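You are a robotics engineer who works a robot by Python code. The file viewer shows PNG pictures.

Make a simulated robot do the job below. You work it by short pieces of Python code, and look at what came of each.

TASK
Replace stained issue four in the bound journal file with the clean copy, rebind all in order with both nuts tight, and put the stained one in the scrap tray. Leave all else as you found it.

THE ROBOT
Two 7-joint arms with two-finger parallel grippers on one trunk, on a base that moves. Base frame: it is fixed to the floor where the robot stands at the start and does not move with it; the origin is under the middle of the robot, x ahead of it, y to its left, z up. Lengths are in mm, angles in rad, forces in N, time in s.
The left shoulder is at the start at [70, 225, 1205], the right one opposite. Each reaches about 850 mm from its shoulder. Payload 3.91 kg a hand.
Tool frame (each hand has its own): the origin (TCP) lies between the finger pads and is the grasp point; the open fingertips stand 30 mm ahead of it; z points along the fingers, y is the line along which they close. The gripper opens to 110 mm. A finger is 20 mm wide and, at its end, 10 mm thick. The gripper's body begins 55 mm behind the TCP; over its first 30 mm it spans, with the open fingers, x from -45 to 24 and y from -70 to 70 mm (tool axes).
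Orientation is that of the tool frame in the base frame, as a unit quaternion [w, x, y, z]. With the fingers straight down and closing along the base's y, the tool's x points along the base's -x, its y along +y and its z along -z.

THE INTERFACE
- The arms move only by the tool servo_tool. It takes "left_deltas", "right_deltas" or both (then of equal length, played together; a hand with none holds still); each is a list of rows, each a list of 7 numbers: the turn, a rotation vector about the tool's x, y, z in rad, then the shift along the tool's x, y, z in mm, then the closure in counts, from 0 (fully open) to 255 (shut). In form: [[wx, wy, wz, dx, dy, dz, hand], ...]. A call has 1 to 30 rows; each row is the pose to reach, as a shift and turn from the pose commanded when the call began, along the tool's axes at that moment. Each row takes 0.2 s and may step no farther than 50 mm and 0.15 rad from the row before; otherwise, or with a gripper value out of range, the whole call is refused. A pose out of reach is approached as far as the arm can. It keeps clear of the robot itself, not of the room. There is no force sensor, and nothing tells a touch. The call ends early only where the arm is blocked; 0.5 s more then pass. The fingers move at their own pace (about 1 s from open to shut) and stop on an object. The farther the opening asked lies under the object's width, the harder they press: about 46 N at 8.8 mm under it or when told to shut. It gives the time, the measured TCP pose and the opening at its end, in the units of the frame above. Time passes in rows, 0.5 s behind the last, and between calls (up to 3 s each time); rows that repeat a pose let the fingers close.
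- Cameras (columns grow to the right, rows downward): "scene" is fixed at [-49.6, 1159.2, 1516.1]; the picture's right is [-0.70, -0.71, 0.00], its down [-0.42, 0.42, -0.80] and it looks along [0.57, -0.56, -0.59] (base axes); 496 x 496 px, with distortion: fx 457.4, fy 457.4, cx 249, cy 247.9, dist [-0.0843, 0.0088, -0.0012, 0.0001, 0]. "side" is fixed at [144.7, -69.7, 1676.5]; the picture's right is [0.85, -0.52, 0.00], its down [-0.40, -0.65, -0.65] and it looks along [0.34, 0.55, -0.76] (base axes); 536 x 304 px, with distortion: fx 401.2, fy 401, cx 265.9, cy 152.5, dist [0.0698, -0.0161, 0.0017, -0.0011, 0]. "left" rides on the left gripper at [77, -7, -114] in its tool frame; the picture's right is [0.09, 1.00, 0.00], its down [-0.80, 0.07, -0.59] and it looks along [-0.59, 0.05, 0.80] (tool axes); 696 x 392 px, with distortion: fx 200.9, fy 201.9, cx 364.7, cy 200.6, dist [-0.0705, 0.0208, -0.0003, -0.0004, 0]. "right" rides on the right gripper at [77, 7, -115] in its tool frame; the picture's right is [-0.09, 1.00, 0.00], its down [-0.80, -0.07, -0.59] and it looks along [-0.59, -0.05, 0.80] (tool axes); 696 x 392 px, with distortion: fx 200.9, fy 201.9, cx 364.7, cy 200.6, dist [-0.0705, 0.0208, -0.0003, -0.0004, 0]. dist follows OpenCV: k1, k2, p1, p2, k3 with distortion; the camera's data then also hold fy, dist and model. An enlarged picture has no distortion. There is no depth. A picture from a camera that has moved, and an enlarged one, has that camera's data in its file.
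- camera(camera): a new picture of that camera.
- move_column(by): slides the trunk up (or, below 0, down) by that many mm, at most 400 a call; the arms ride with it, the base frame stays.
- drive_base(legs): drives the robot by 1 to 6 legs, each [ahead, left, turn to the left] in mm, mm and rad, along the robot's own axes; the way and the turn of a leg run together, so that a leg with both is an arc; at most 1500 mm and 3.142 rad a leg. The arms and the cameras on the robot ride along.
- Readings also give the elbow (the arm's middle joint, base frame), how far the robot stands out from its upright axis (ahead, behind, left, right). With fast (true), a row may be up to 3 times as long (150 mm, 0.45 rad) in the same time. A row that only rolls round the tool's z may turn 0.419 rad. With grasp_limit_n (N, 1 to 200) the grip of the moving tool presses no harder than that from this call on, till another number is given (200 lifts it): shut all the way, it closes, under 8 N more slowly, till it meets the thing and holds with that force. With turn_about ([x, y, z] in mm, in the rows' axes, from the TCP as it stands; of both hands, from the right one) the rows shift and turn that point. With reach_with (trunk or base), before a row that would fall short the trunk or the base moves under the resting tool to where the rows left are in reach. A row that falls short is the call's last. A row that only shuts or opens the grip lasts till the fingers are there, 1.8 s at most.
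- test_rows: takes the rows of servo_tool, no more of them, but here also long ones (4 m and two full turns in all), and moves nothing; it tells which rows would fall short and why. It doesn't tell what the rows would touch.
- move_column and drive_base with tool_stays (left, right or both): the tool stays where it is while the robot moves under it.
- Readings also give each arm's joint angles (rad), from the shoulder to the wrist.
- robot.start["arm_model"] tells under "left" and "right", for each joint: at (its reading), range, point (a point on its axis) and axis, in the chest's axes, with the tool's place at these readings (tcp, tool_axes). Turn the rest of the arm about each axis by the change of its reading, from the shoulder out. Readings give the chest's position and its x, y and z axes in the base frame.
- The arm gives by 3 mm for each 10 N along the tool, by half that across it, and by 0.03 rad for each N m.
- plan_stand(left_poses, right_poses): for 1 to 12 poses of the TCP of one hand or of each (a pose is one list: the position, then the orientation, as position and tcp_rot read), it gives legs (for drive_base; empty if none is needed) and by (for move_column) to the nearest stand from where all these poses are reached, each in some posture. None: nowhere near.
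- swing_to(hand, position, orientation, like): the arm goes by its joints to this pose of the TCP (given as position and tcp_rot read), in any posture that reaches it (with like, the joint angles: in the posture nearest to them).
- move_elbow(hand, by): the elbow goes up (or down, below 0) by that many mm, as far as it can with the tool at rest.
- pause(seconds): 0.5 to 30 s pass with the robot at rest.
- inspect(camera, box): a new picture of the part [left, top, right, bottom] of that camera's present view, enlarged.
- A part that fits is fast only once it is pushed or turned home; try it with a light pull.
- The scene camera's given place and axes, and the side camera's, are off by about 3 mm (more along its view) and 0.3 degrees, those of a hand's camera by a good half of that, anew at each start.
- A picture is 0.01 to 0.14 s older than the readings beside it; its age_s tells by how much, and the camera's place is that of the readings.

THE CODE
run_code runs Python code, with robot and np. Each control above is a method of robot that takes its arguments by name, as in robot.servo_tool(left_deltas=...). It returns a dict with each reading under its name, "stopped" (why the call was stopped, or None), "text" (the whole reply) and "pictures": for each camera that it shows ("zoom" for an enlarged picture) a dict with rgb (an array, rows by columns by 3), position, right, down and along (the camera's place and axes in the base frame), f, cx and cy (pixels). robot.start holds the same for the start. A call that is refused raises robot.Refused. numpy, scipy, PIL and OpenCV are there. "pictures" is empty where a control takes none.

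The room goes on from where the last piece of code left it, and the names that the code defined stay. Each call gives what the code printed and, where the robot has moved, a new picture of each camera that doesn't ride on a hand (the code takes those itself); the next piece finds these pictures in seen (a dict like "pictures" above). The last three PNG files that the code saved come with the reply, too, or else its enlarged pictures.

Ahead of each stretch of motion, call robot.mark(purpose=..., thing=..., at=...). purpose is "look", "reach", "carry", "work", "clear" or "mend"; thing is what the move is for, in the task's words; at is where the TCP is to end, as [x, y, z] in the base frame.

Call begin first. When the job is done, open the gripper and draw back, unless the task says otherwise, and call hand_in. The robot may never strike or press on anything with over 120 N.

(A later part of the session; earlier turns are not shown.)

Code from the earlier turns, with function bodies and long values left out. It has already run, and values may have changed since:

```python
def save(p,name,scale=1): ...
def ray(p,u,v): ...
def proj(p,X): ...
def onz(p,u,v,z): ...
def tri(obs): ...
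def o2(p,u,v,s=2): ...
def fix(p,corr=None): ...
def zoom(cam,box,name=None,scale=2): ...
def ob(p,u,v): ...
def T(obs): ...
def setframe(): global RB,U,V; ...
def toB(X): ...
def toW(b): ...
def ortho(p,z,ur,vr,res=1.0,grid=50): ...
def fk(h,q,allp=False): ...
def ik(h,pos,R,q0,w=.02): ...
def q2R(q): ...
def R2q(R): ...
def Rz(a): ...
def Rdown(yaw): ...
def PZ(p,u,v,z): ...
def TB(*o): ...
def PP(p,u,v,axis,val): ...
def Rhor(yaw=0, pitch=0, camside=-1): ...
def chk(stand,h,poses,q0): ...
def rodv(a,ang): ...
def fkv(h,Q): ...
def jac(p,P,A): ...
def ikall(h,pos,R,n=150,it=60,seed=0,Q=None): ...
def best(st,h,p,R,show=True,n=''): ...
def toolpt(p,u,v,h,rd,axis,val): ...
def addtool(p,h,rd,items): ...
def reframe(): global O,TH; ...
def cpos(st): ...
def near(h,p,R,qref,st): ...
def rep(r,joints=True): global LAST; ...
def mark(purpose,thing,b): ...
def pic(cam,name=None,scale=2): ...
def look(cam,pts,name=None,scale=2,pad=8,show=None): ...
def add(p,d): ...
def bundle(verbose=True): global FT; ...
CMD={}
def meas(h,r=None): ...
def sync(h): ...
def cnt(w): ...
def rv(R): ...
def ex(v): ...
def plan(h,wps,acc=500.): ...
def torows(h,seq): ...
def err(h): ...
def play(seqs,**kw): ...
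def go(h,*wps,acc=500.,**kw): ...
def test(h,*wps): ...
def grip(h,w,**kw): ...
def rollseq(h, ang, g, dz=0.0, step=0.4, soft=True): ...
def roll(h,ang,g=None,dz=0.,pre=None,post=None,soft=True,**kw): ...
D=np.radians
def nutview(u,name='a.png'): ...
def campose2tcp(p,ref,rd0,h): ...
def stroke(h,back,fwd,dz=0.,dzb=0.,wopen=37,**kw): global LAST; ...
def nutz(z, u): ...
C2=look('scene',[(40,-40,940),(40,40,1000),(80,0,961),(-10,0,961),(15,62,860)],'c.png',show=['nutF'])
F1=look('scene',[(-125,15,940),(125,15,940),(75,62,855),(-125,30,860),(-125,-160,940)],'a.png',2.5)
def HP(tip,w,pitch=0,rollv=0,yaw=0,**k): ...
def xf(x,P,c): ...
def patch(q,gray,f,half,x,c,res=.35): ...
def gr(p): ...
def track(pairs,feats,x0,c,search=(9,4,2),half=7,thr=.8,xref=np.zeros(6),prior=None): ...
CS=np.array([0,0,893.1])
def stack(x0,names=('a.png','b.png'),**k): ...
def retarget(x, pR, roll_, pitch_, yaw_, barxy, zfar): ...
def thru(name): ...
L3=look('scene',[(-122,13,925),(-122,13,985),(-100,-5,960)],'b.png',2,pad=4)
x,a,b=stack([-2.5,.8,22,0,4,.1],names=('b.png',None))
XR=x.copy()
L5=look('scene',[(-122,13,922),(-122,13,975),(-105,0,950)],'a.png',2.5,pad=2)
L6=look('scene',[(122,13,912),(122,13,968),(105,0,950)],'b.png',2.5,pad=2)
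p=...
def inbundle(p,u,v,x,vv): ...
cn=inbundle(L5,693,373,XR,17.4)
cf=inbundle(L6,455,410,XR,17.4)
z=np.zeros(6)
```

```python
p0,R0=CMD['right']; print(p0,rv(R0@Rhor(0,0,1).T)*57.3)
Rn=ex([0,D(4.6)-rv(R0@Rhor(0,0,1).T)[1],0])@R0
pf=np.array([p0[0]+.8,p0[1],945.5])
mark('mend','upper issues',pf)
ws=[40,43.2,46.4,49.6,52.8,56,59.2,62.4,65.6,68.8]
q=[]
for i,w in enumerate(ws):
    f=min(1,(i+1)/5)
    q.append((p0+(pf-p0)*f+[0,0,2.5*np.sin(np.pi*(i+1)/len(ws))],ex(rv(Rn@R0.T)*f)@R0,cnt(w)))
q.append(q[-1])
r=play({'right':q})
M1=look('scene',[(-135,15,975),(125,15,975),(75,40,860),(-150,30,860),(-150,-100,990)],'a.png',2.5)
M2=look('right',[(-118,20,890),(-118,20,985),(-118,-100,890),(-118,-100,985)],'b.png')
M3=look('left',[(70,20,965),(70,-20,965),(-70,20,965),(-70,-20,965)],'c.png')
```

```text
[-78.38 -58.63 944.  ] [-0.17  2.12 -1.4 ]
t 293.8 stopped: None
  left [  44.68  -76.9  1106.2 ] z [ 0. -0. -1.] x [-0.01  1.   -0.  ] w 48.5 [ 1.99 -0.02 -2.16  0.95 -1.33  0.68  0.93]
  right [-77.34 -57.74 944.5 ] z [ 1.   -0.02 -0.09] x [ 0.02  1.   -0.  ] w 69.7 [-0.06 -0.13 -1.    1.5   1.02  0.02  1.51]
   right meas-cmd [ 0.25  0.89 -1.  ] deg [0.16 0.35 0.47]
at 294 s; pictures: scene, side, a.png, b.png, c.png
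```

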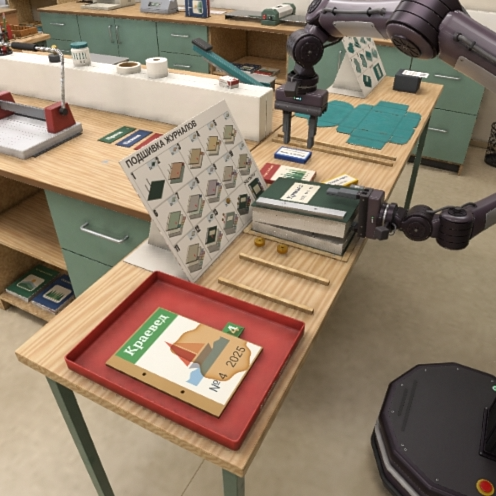

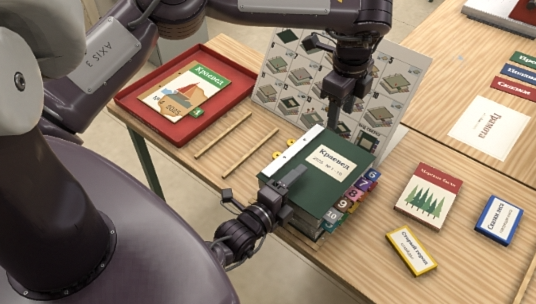

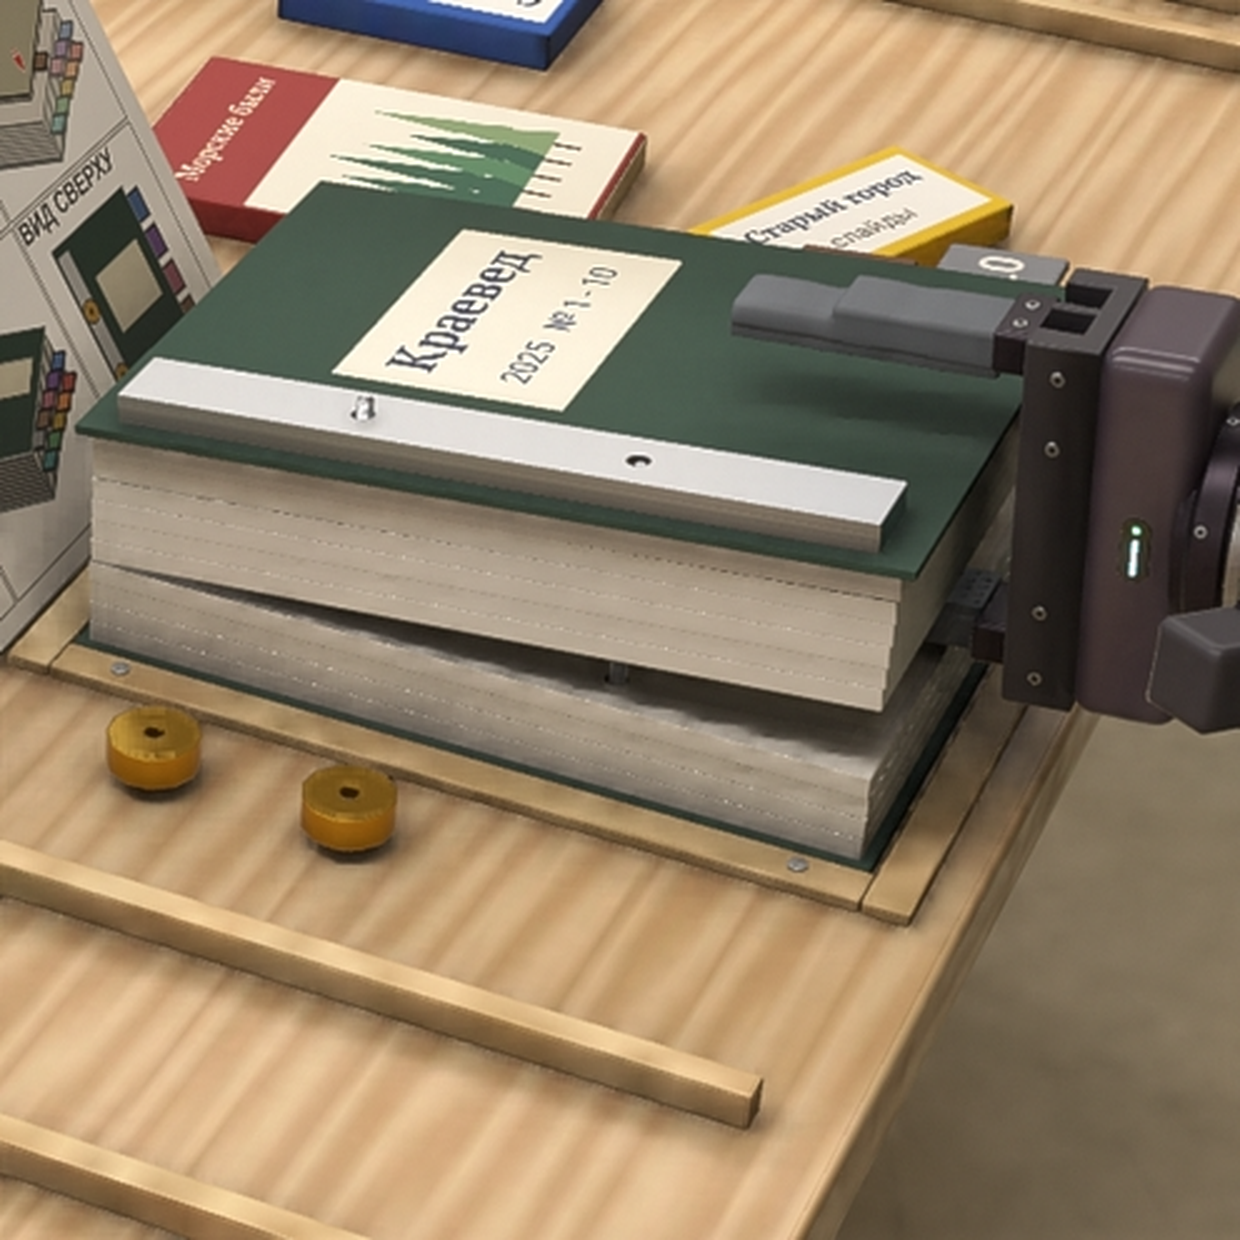

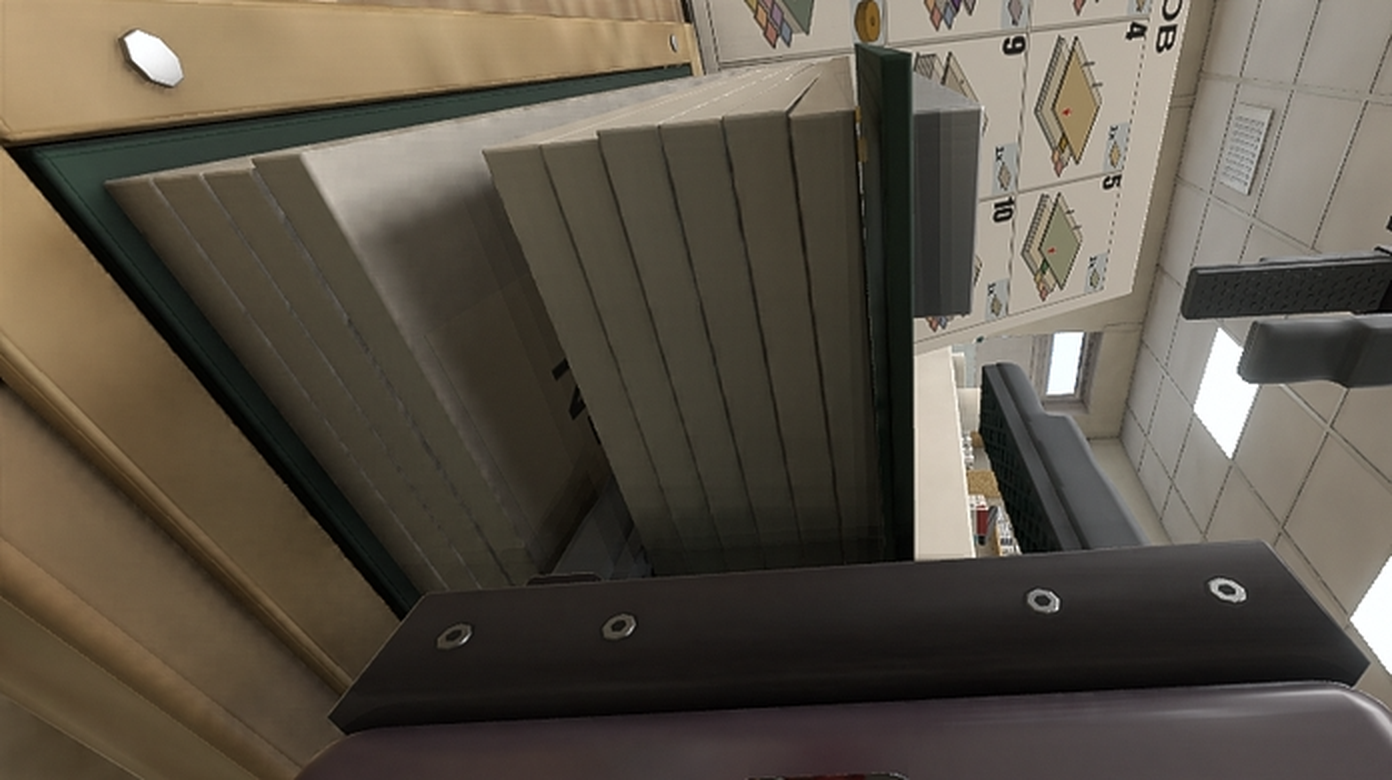

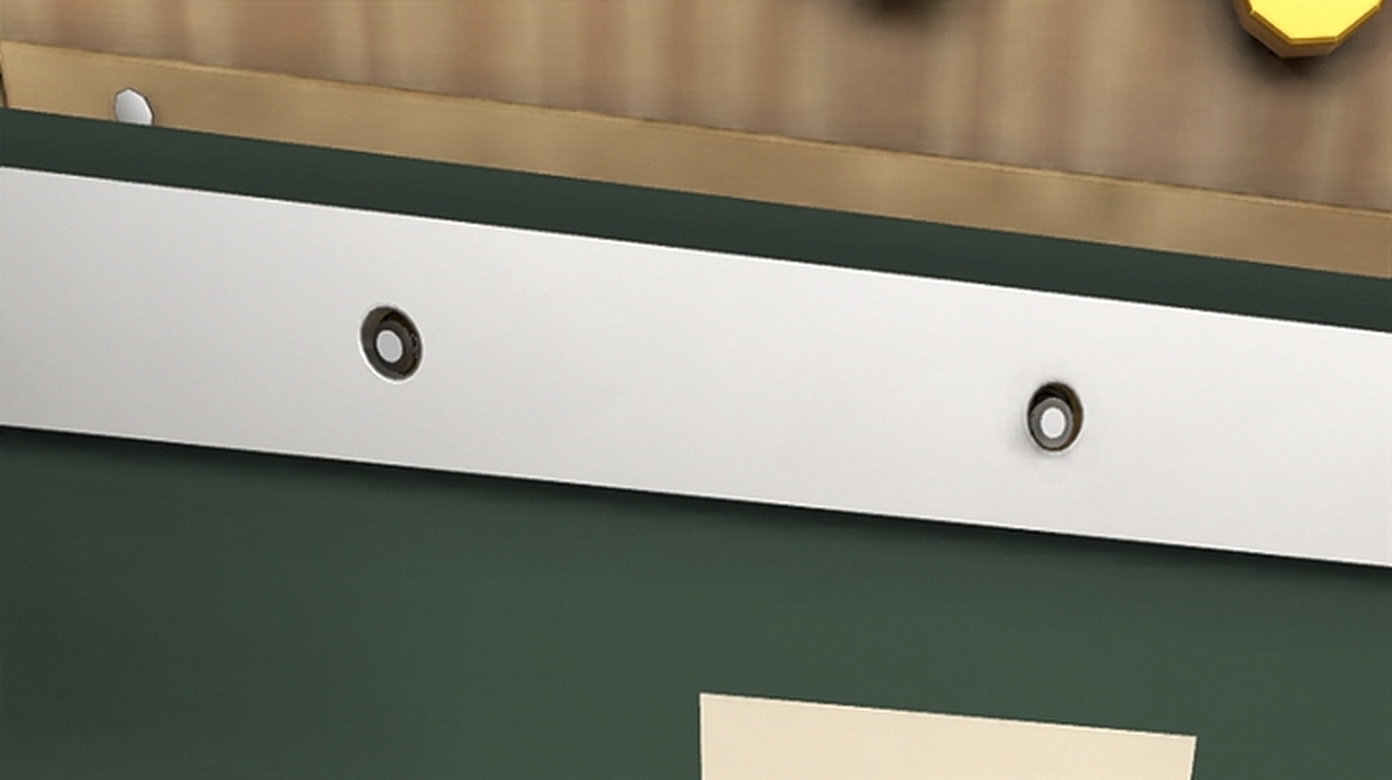

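```python
import inspect as _i
x,a,b=stack([1,.8,1,-4.7,0,0])
print(x)
p=pic('right'); save(p,'c.png',1.5)
```

```text
track n [14, 14] med res 0.05 shift [-3.11  2.11 13.46] deg(roll u,pitch v,yaw) [0.89 5.19 0.14]
  holes of five [-42.95   1.99 910.17] [ 36.73   2.23 902.95]  bar holes [-38.21   1.18 962.35] [ 41.46   1.43 955.12]  far edge 896.1 893.6
[-3.11  2.11 13.46  0.02  0.09  0.  ]
at 294 s; pictures: a.png, b.png, c.png
```

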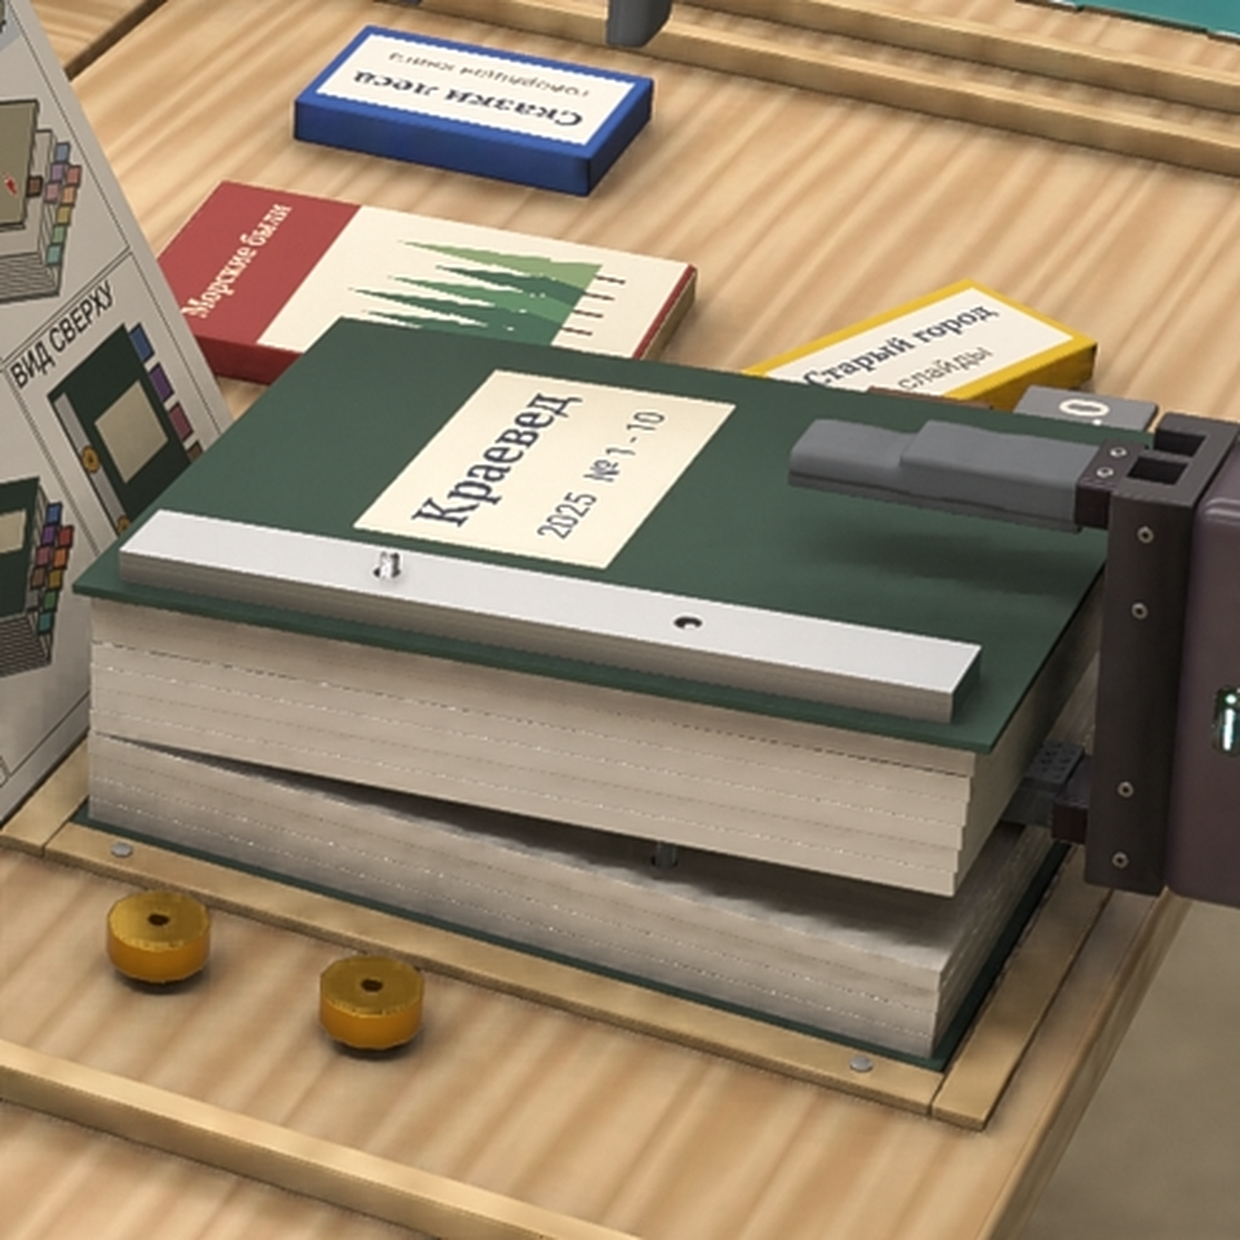

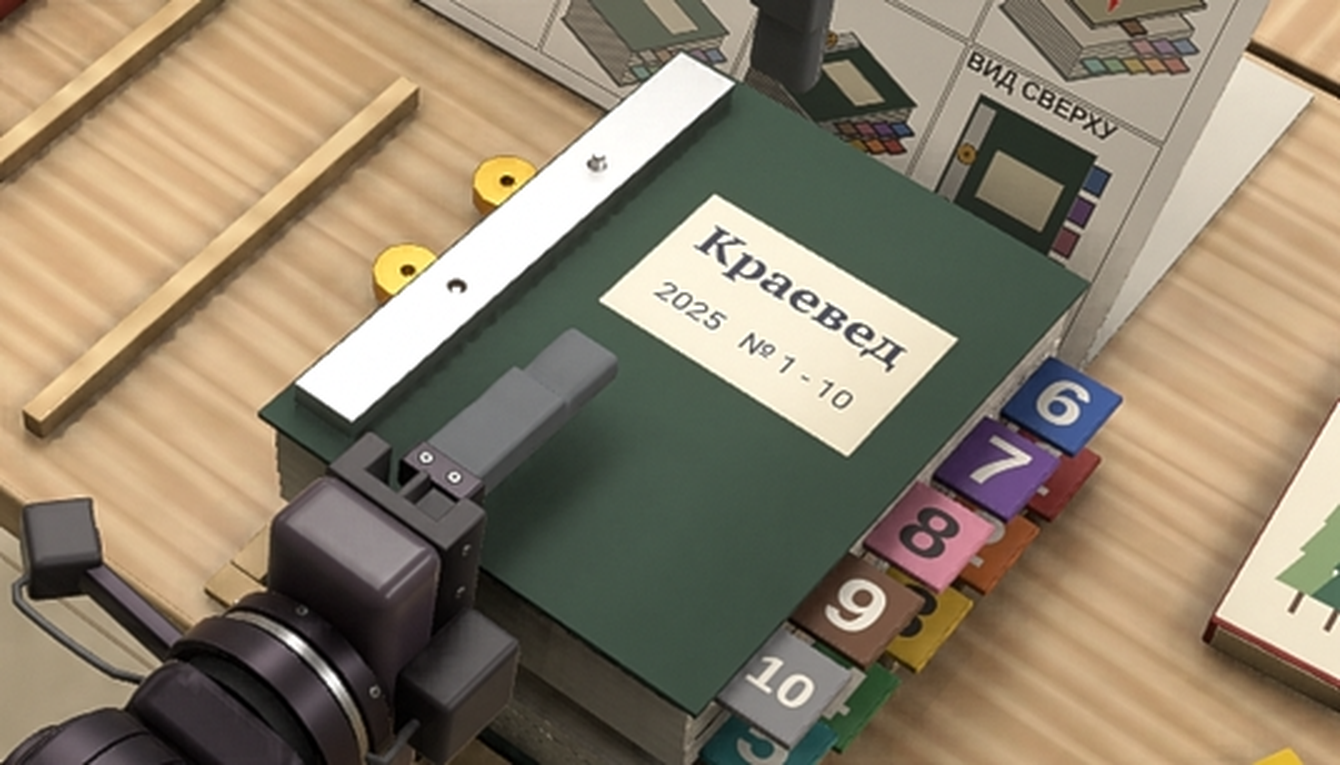

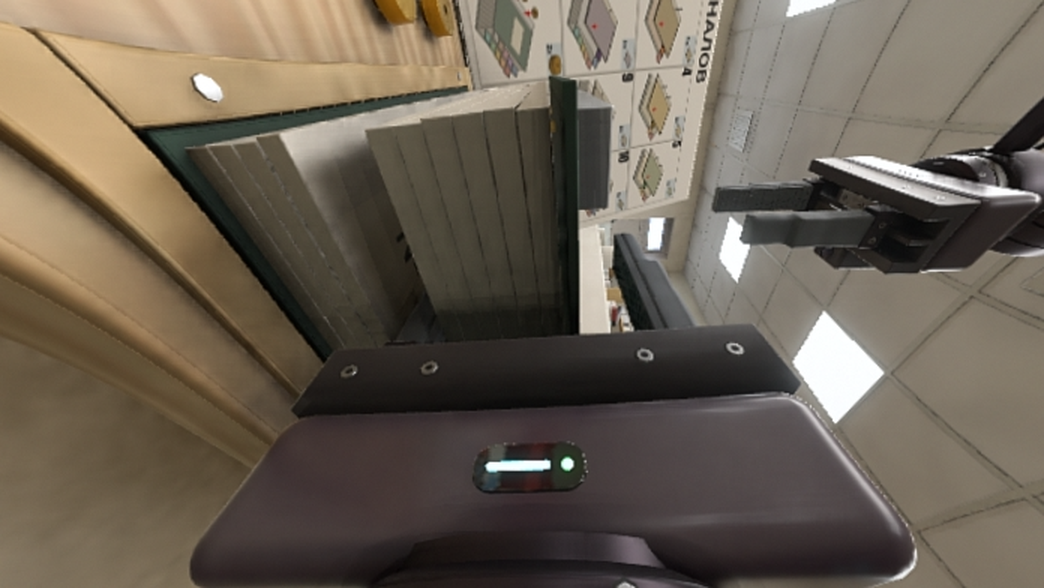

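```python
w=68.8
e=HP((-92,-169,889.5),w)
mark('carry','issues five to ten with the cover',e['p'])
r=go('right',HP((-91,-58,910.3),w,4.5,v=30,om=.25),HP((-92,-115,907.5),w,1,0,v=40,om=.25),HP((-92,-143,908.5),w,0,-5,v=30,om=.3),HP((-92,-156,910),w,0,-14,v=25,om=.3),HP((-92,-168,910),w,0,-14,v=25,om=.3))
x,a,b=stack([0,1,6,-3,2,0])
p=pic('right'); save(p,'c.png',1.5)
```

```text
rows 24
t 299.0 stopped: None
  left [  45.63  -77.21 1106.  ] z [ 0. -0. -1.] x [-0.01  1.   -0.  ] w 48.5 [ 1.99 -0.02 -2.16  0.95 -1.33  0.68  0.93]
  right [-122.41 -158.23  943.3 ] z [ 1.    0.01 -0.01] x [-0.01  0.97 -0.23] w 69.1 [-0.16  0.25 -1.04  1.78  1.05  0.05  1.4 ]
   right meas-cmd [-1.21  1.45 -0.08] deg [0.4  0.48 0.53]
  track n [16, 14] med res 0.04 shift [-2.27 -2.31  6.01] deg(roll u,pitch v,yaw) [-2.62  2.58  1.02]
  holes of five [-42.23  -2.98 900.93] [ 37.68  -1.64 897.3 ]  bar holes [-39.89  -0.56 953.22] [ 40.01   0.78 949.59]  far edge 893.2 900.7
at 299 s; pictures: scene, side, a.png, b.png, c.png
```

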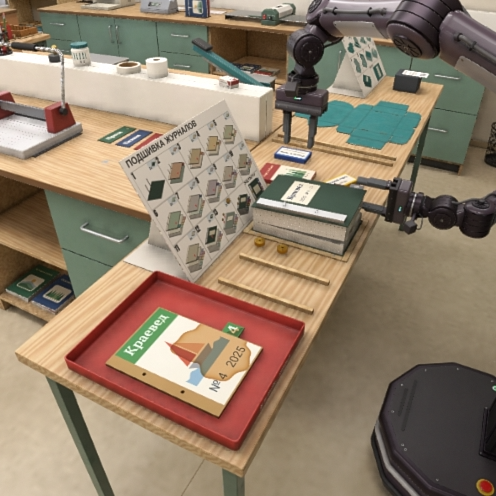

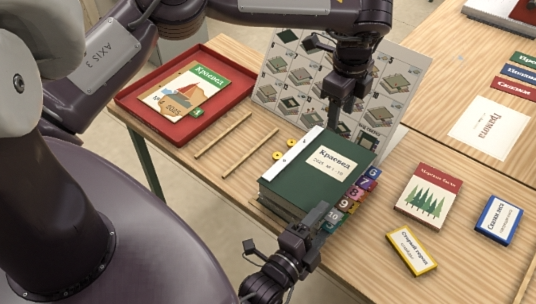

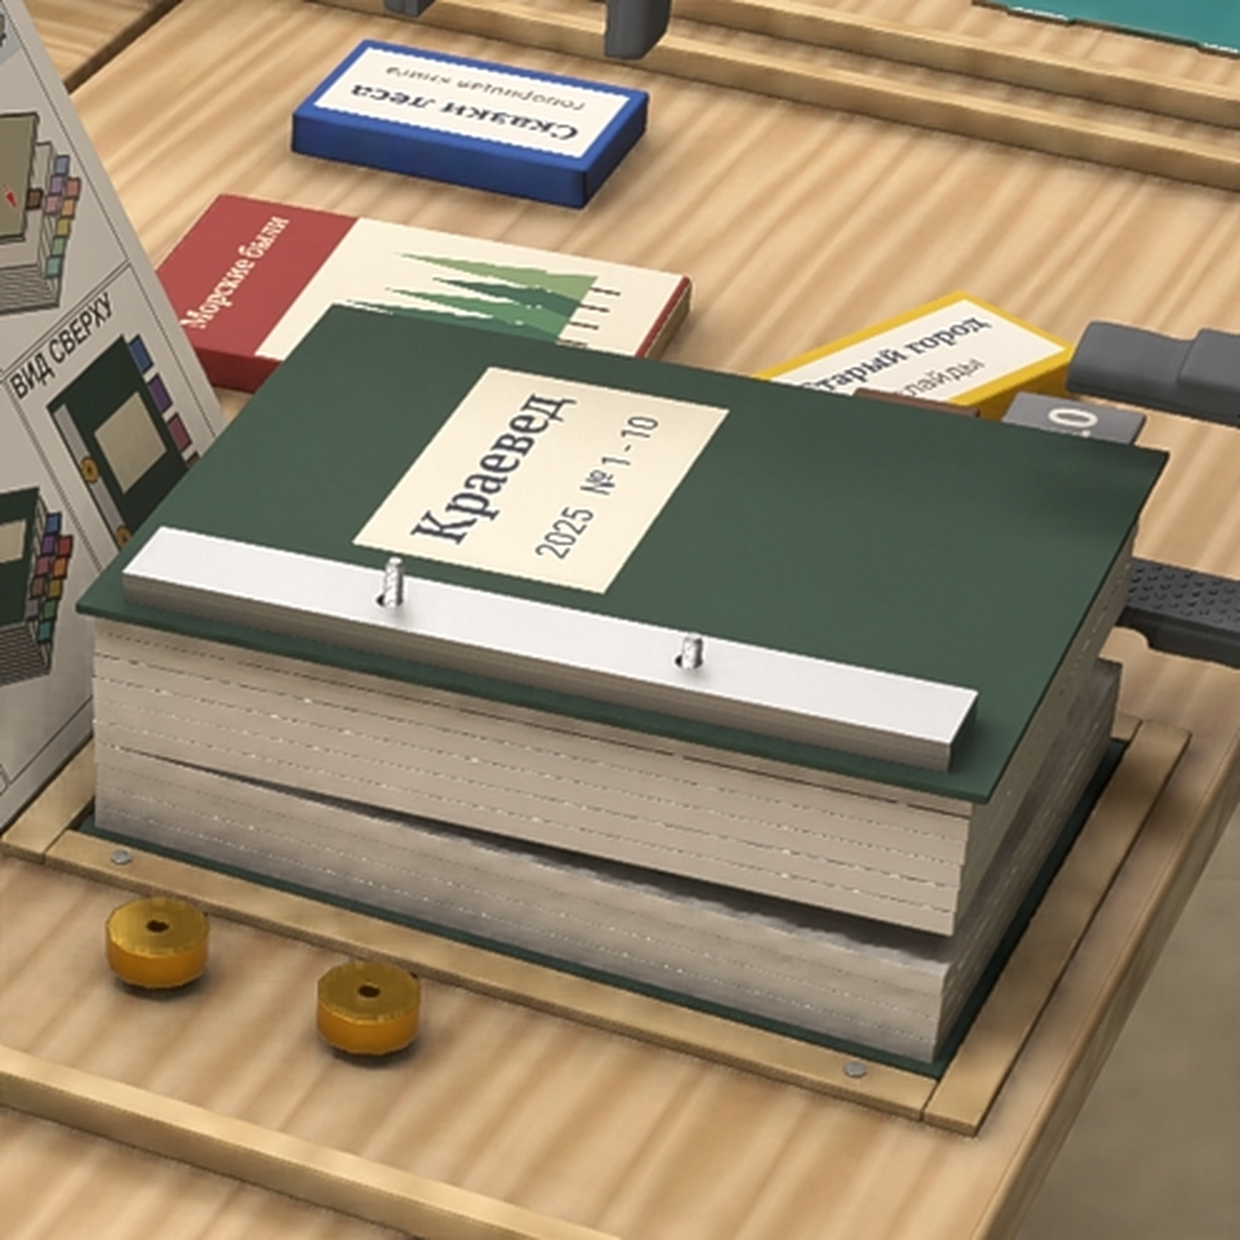

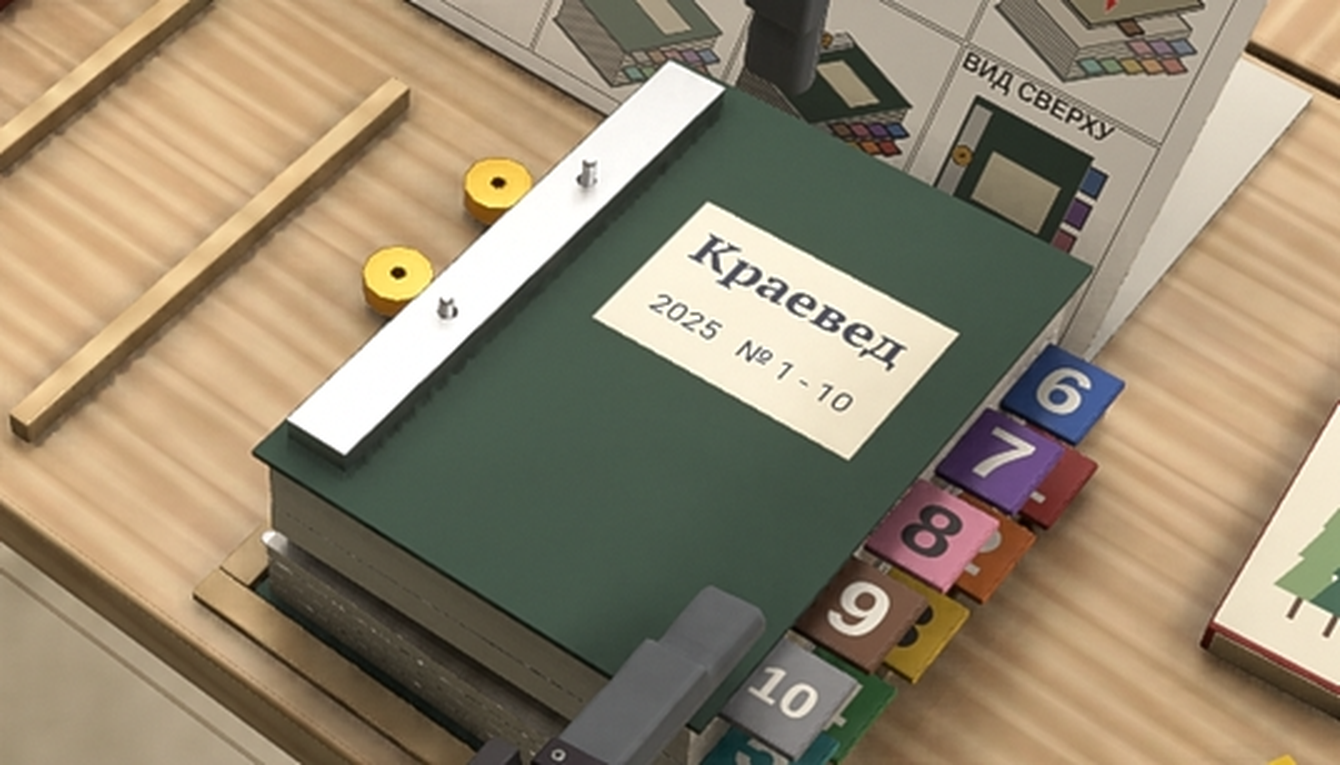

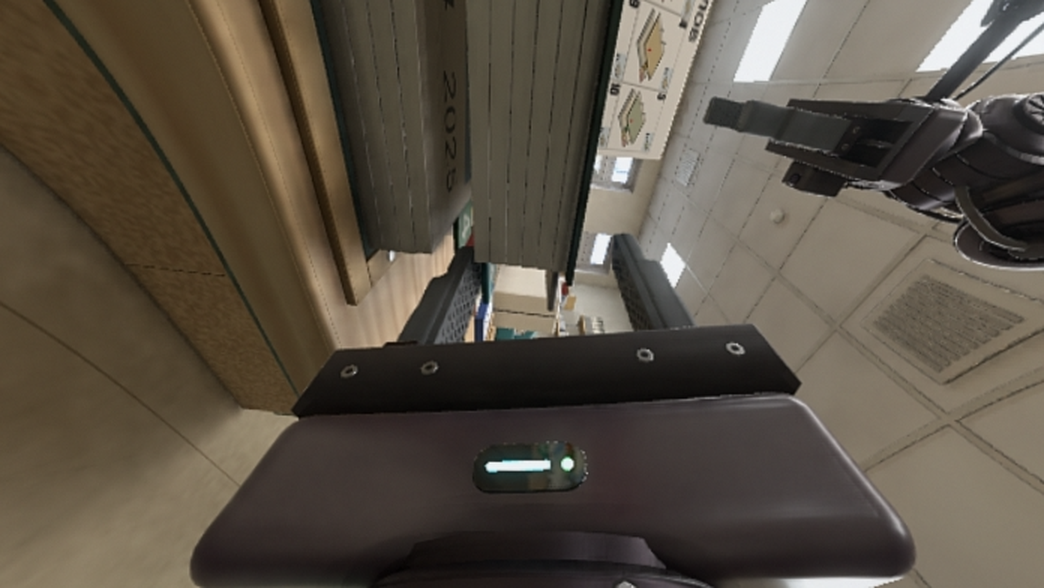

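```python
e=HP((-92,-169,889.5),w)
mark('carry','issues five to ten with the cover',e['p'])
r=go('right',HP((-92,-169,896),w,0,-3,v=20,om=.3),HP((-92,-169,889.5),w,v=15,om=.3))
x,a,b=stack([0,0,0,0,0,0])
p=pic('right'); save(p,'c.png',1.5)
```

```text
rows 7
t 301.3 stopped: None
  left [  45.28  -77.62 1106.  ] z [ 0. -0. -1.] x [-0.01  1.   -0.  ] w 48.5 [ 1.98 -0.02 -2.16  0.95 -1.33  0.68  0.93]
  right [-123.27 -168.7   924.4 ] z [1. 0. 0.] x [-0.  1.  0.] w 68.6 [-0.19  0.24 -1.    1.73  1.02  0.11  1.68]
   right meas-cmd [-2.07  0.3   0.5 ] deg [ 0.21 -0.15  0.16]
  track n [16, 14] med res 0.03 shift [-1.08 -0.78  0.03] deg(roll u,pitch v,yaw) [ 0.05 -0.04  0.38]
  holes of five [-41.08  -1.05 893.1 ] [ 38.91  -0.51 893.16]  bar holes [-41.12  -1.1  945.5 ] [ 38.88  -0.56 945.56]  far edge 893.2 893.1
at 301 s; pictures: scene, side, a.png, b.png, c.png
```

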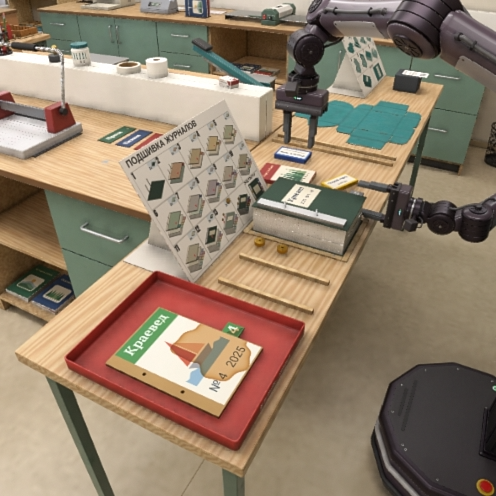

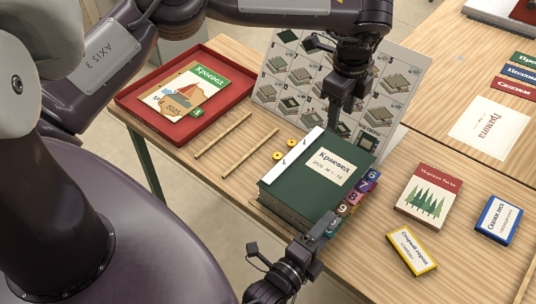

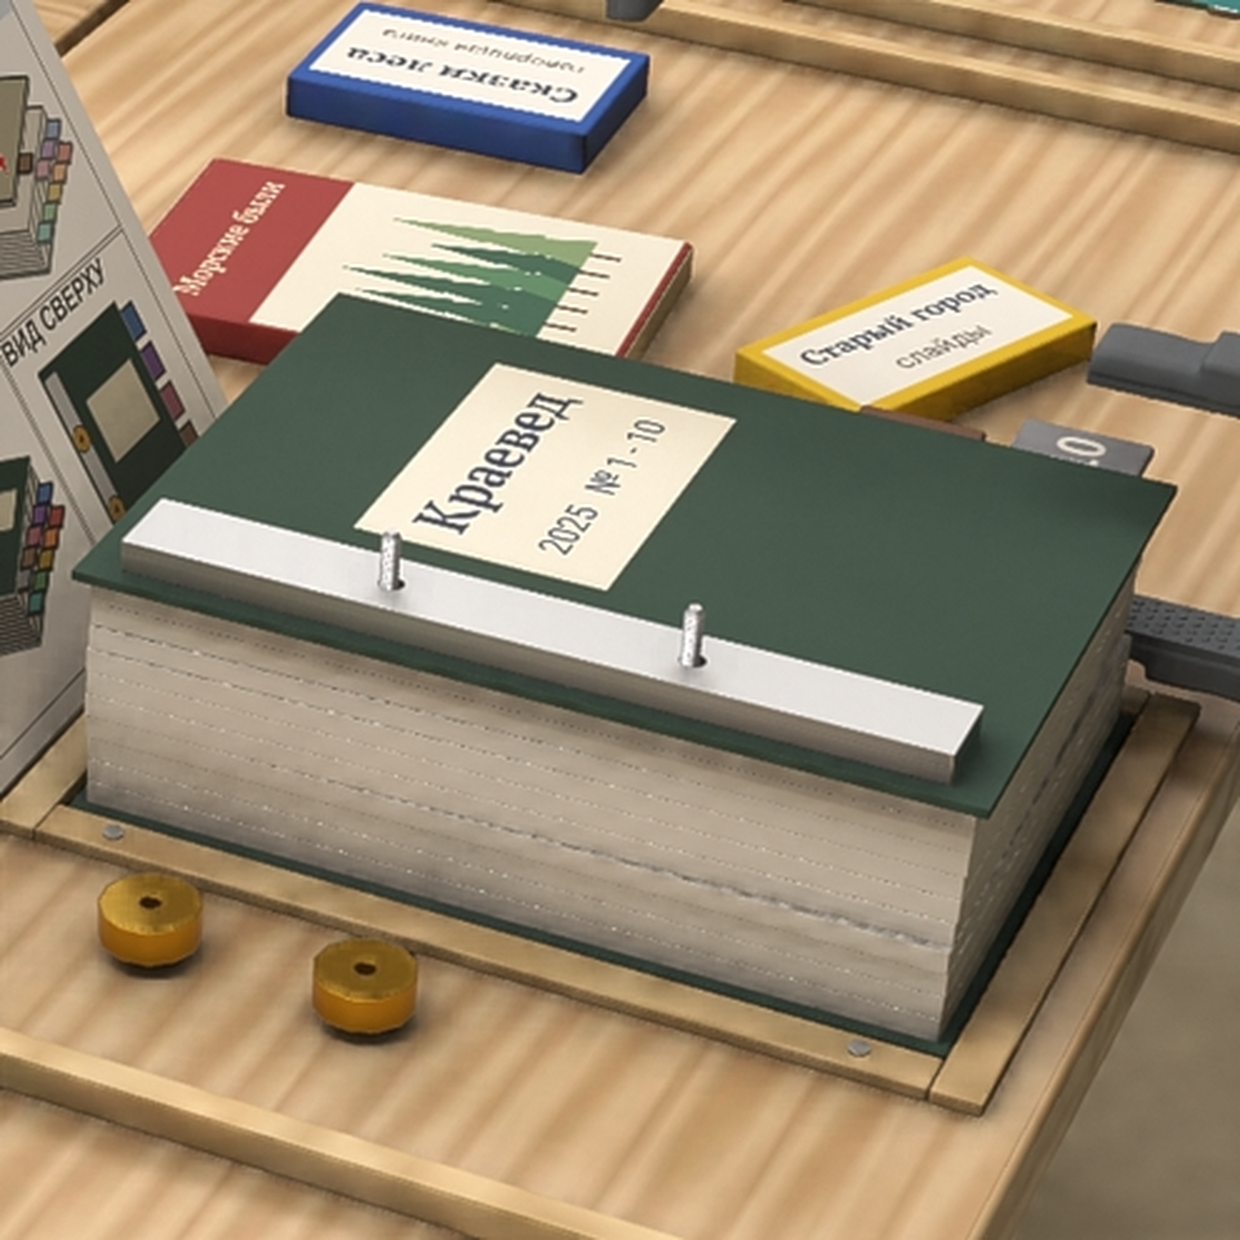

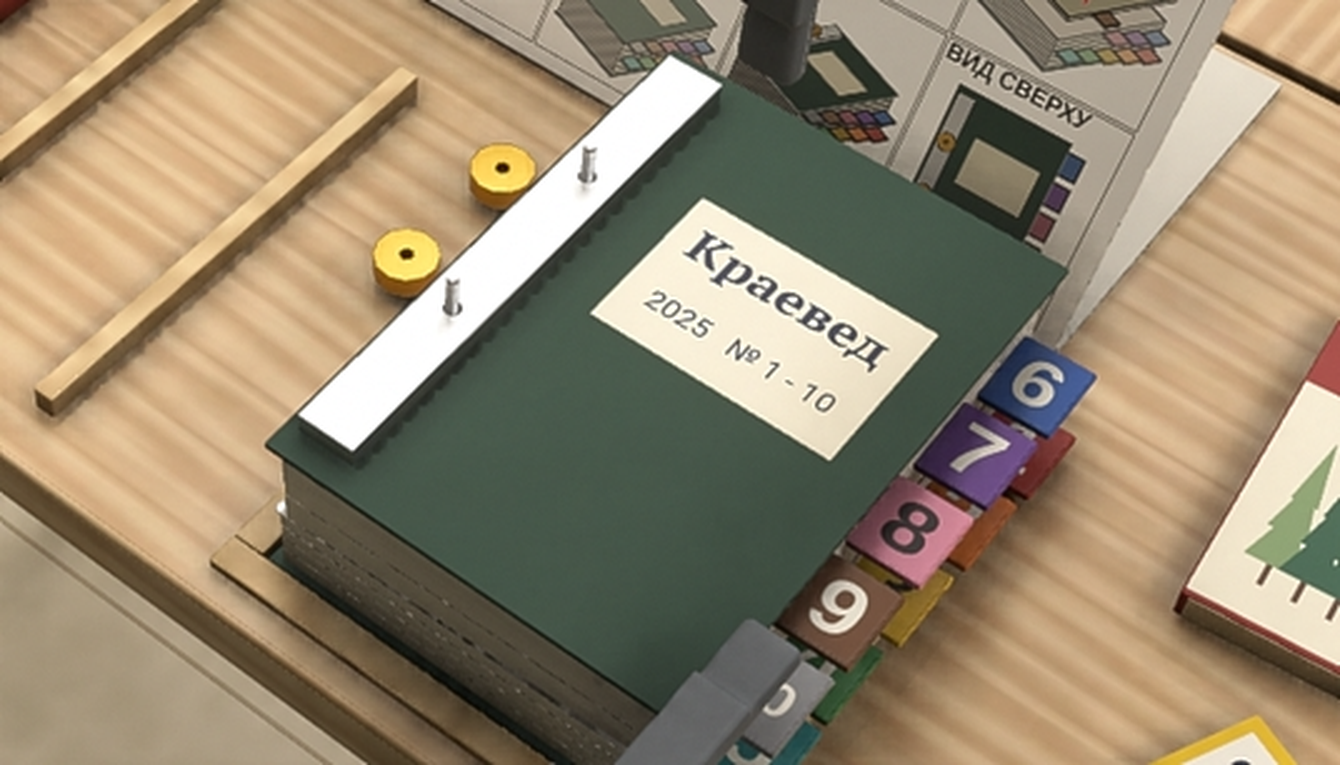

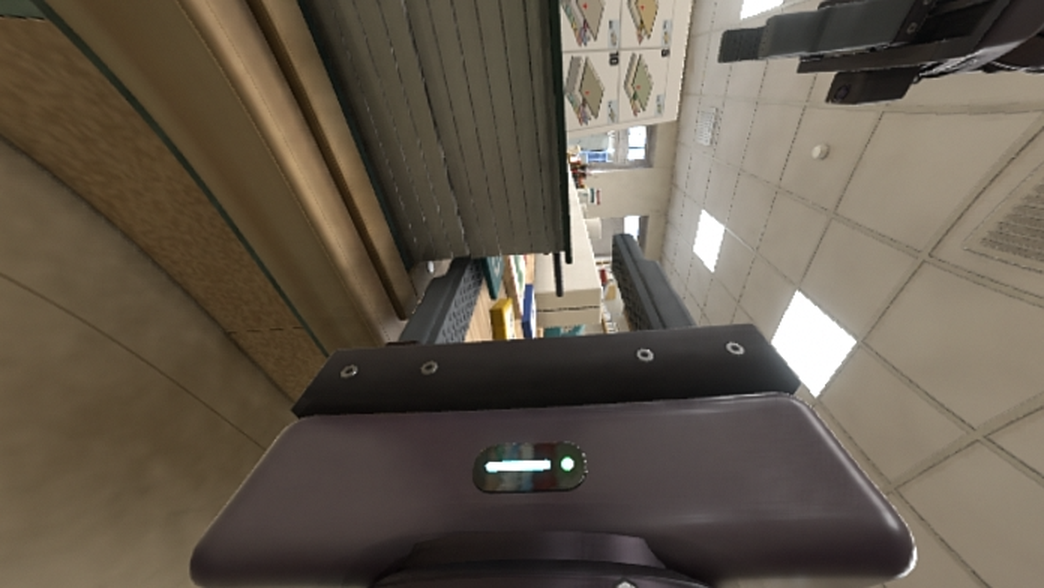

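```python
print(TB((a,150,903),(b,502,168)), TB((a,366,968),(b,406,254)))
print(TB((a,391,538),(b,589,149)), TB((a,694,608),(b,452,283)))
a=look('scene',[(-50,0,940),(50,0,940),(-50,0,970),(50,0,970)],'a.png',2.5,pad=4)
b=look('side',[(-50,0,940),(50,0,940),(-50,0,970),(50,0,970)],'b.png',2.5,pad=4)
print(a['rgb'].shape,b['rgb'].shape)
```

```text
(array([ 74.52,  61.92, 875.6 ]), array([0.09, 0.09])) (array([ 14.4 ,  62.85, 875.86]), array([0.07, 0.07]))
(array([ 39.25,   0.37, 960.17]), array([0.08, 0.08])) (array([-41.06,  -0.82, 960.8 ]), array([0.92, 0.92]))
(496, 496, 3) (306, 536, 3)
at 301 s; pictures: a.png, b.png
```

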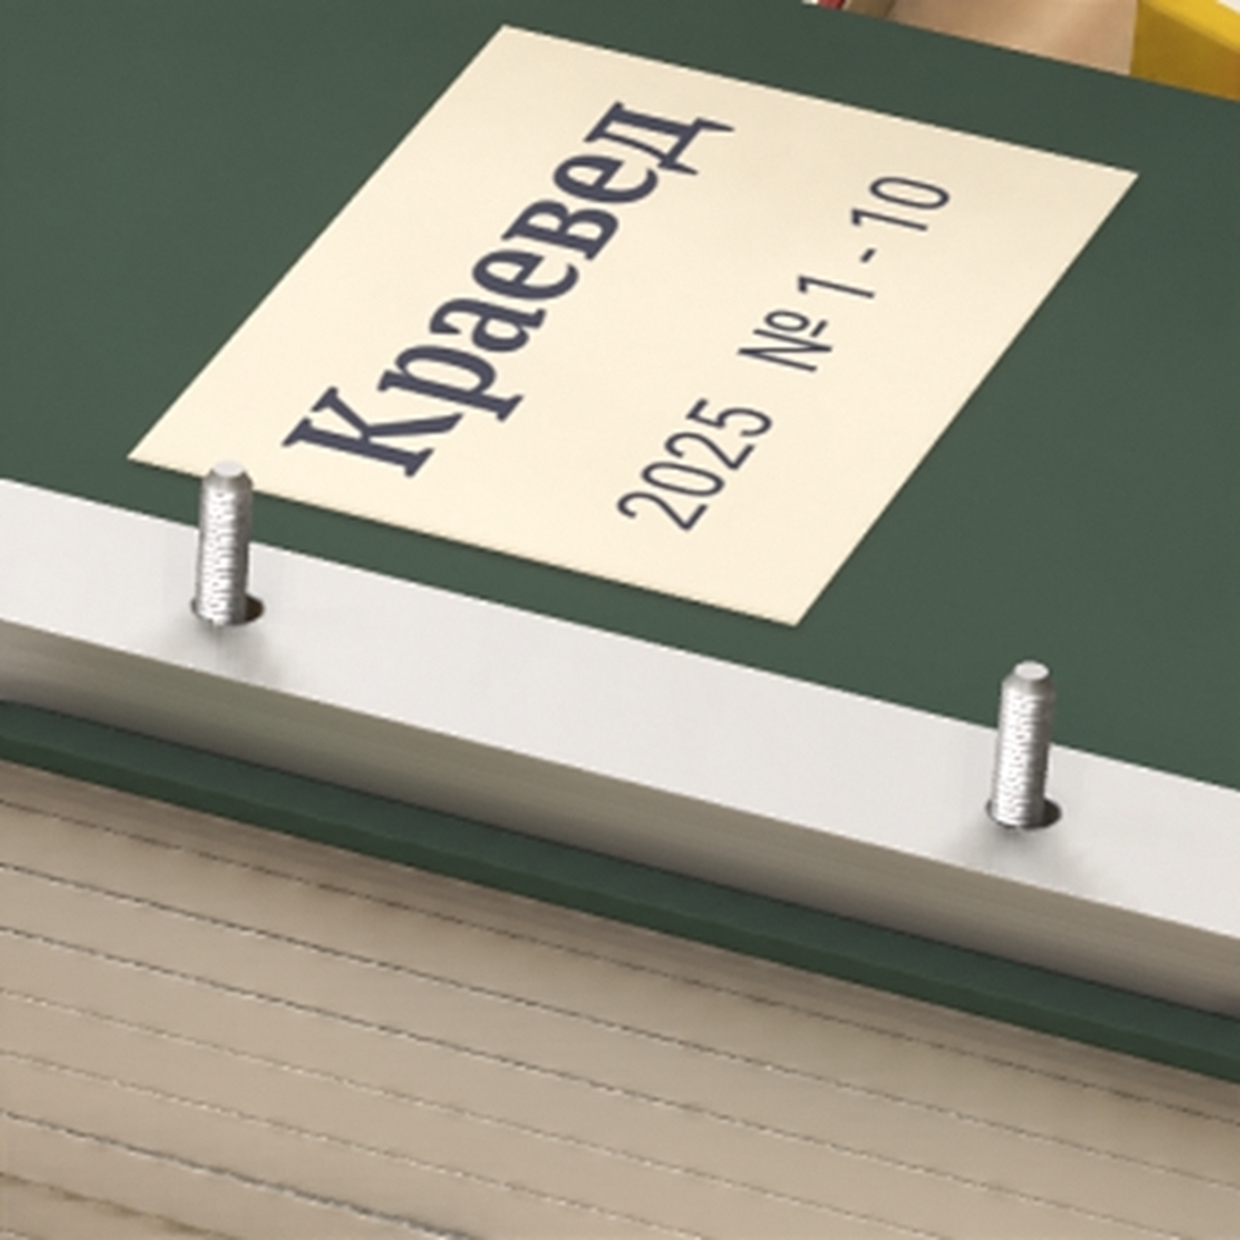

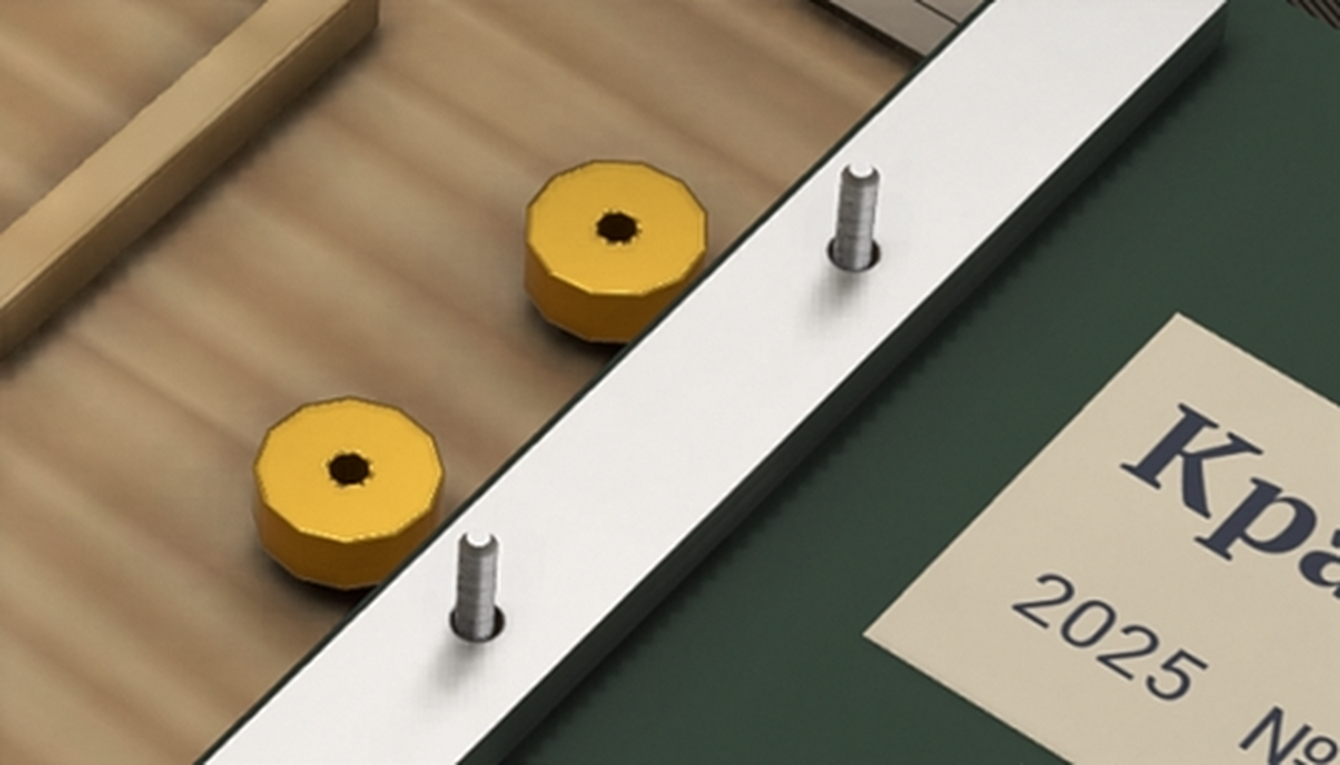

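```python
PF,e1=TB((a,227,469),(b,861,170)); PN,e2=TB((a,1031,671),(b,479,538))
print(PF,e1,PN,e2)
print(PZ(b,617,228,875.7),PZ(b,349,469,875.7))
# flats of the nuts
for c,pts in (((617,228),[(596,161),(643,163),(683,179),(707,211),(706,248),(681,279),(639,295),(590,294),(549,276),(527,245),(529,207),(554,177)]),((349,469),[(347,397),(393,406),(429,433),(443,470),(432,506),(399,533),(352,542),(303,532),(268,505),(254,468),(267,432),(301,406)])):
    C=PZ(b,*c,875.7); A=[np.degrees(np.arctan2(*(PZ(b,*q,875.7)-C)[[1,0]]))%30 for q in pts]; print(np.round(A,0))
```

```text
[ 39.22  -0.17 961.52] [0.13 0.13] [-40.91  -0.66 961.46] [0.08 0.08]
[ 74.35  61.43 875.7 ] [ 14.41  62.42 875.7 ]
[21. 21. 24. 24. 23. 22. 22. 21. 22. 24. 22. 21.]
[10. 11. 10.  9. 10. 10. 11. 10. 10.  9.  9. 10.]
at 301 s; pictures: none, as the robot has not moved
```

```python
mark('clear','bound journal file',(-225,-195,985))
r=go('right',HP((-160,-171,889.5),w,v=90,r=20),dict(p=(-225,-195,985),v=160))
mark('reach','far nut',(74.5,61.6,895))
r=go('left',dict(p=(74.5,58,1000),R=Rdown(D(277)),w=46,v=200,r=45),dict(p=(74.5,61.6,935),v=140),dict(p=(74.5,61.6,895),v=70))
a=look('scene',[(40,62,860),(110,62,860),(40,62,910),(110,62,910)],'a.png',2,pad=8)
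b=look('side',[(40,62,860),(110,62,860),(40,62,910),(110,62,910)],'b.png',2,pad=8)
p=pic('left'); c=proj(fix(p),toW((74.5,61.6,875))); z=zoom('left',[c[0]-70,c[1]-40,c[0]+70,c[1]+40],'c.png',1.5)
```

```text
rows 8
t 303.3 stopped: None
  left [  43.16  -79.55 1105.1 ] z [ 0. -0. -1.] x [-0.01  1.   -0.  ] w 48.5 [ 1.98 -0.02 -2.17  0.94 -1.33  0.68  0.92]
  right [-224.45 -195.41  986.7 ] z [1. 0. 0.] x [-0.  1.  0.] w 68.6 [-0.42  0.44 -1.14  2.11  1.17  0.2   1.51]
   right meas-cmd [ 0.55 -0.41  1.7 ] deg [ 0.05 -0.07  0.23]
rows 12
t 306.3 stopped: None
  left [ 72.87  63.93 894.3 ] z [-0.01  0.   -1.  ] x [-0.12  0.99  0.01] w 46.5 [ 1.55  0.17 -2.25  0.74 -1.06  0.47  0.82]
  right [-223.47 -194.68  985.3 ] z [1. 0. 0.] x [-0.  1.  0.] w 68.6 [-0.41  0.44 -1.15  2.1   1.18  0.2   1.51]
   left meas-cmd [-1.63  2.33 -0.7 ] deg [ 0.21  0.47 -0.06]
at 306 s; pictures: scene, side, a.png, b.png, c.png
```

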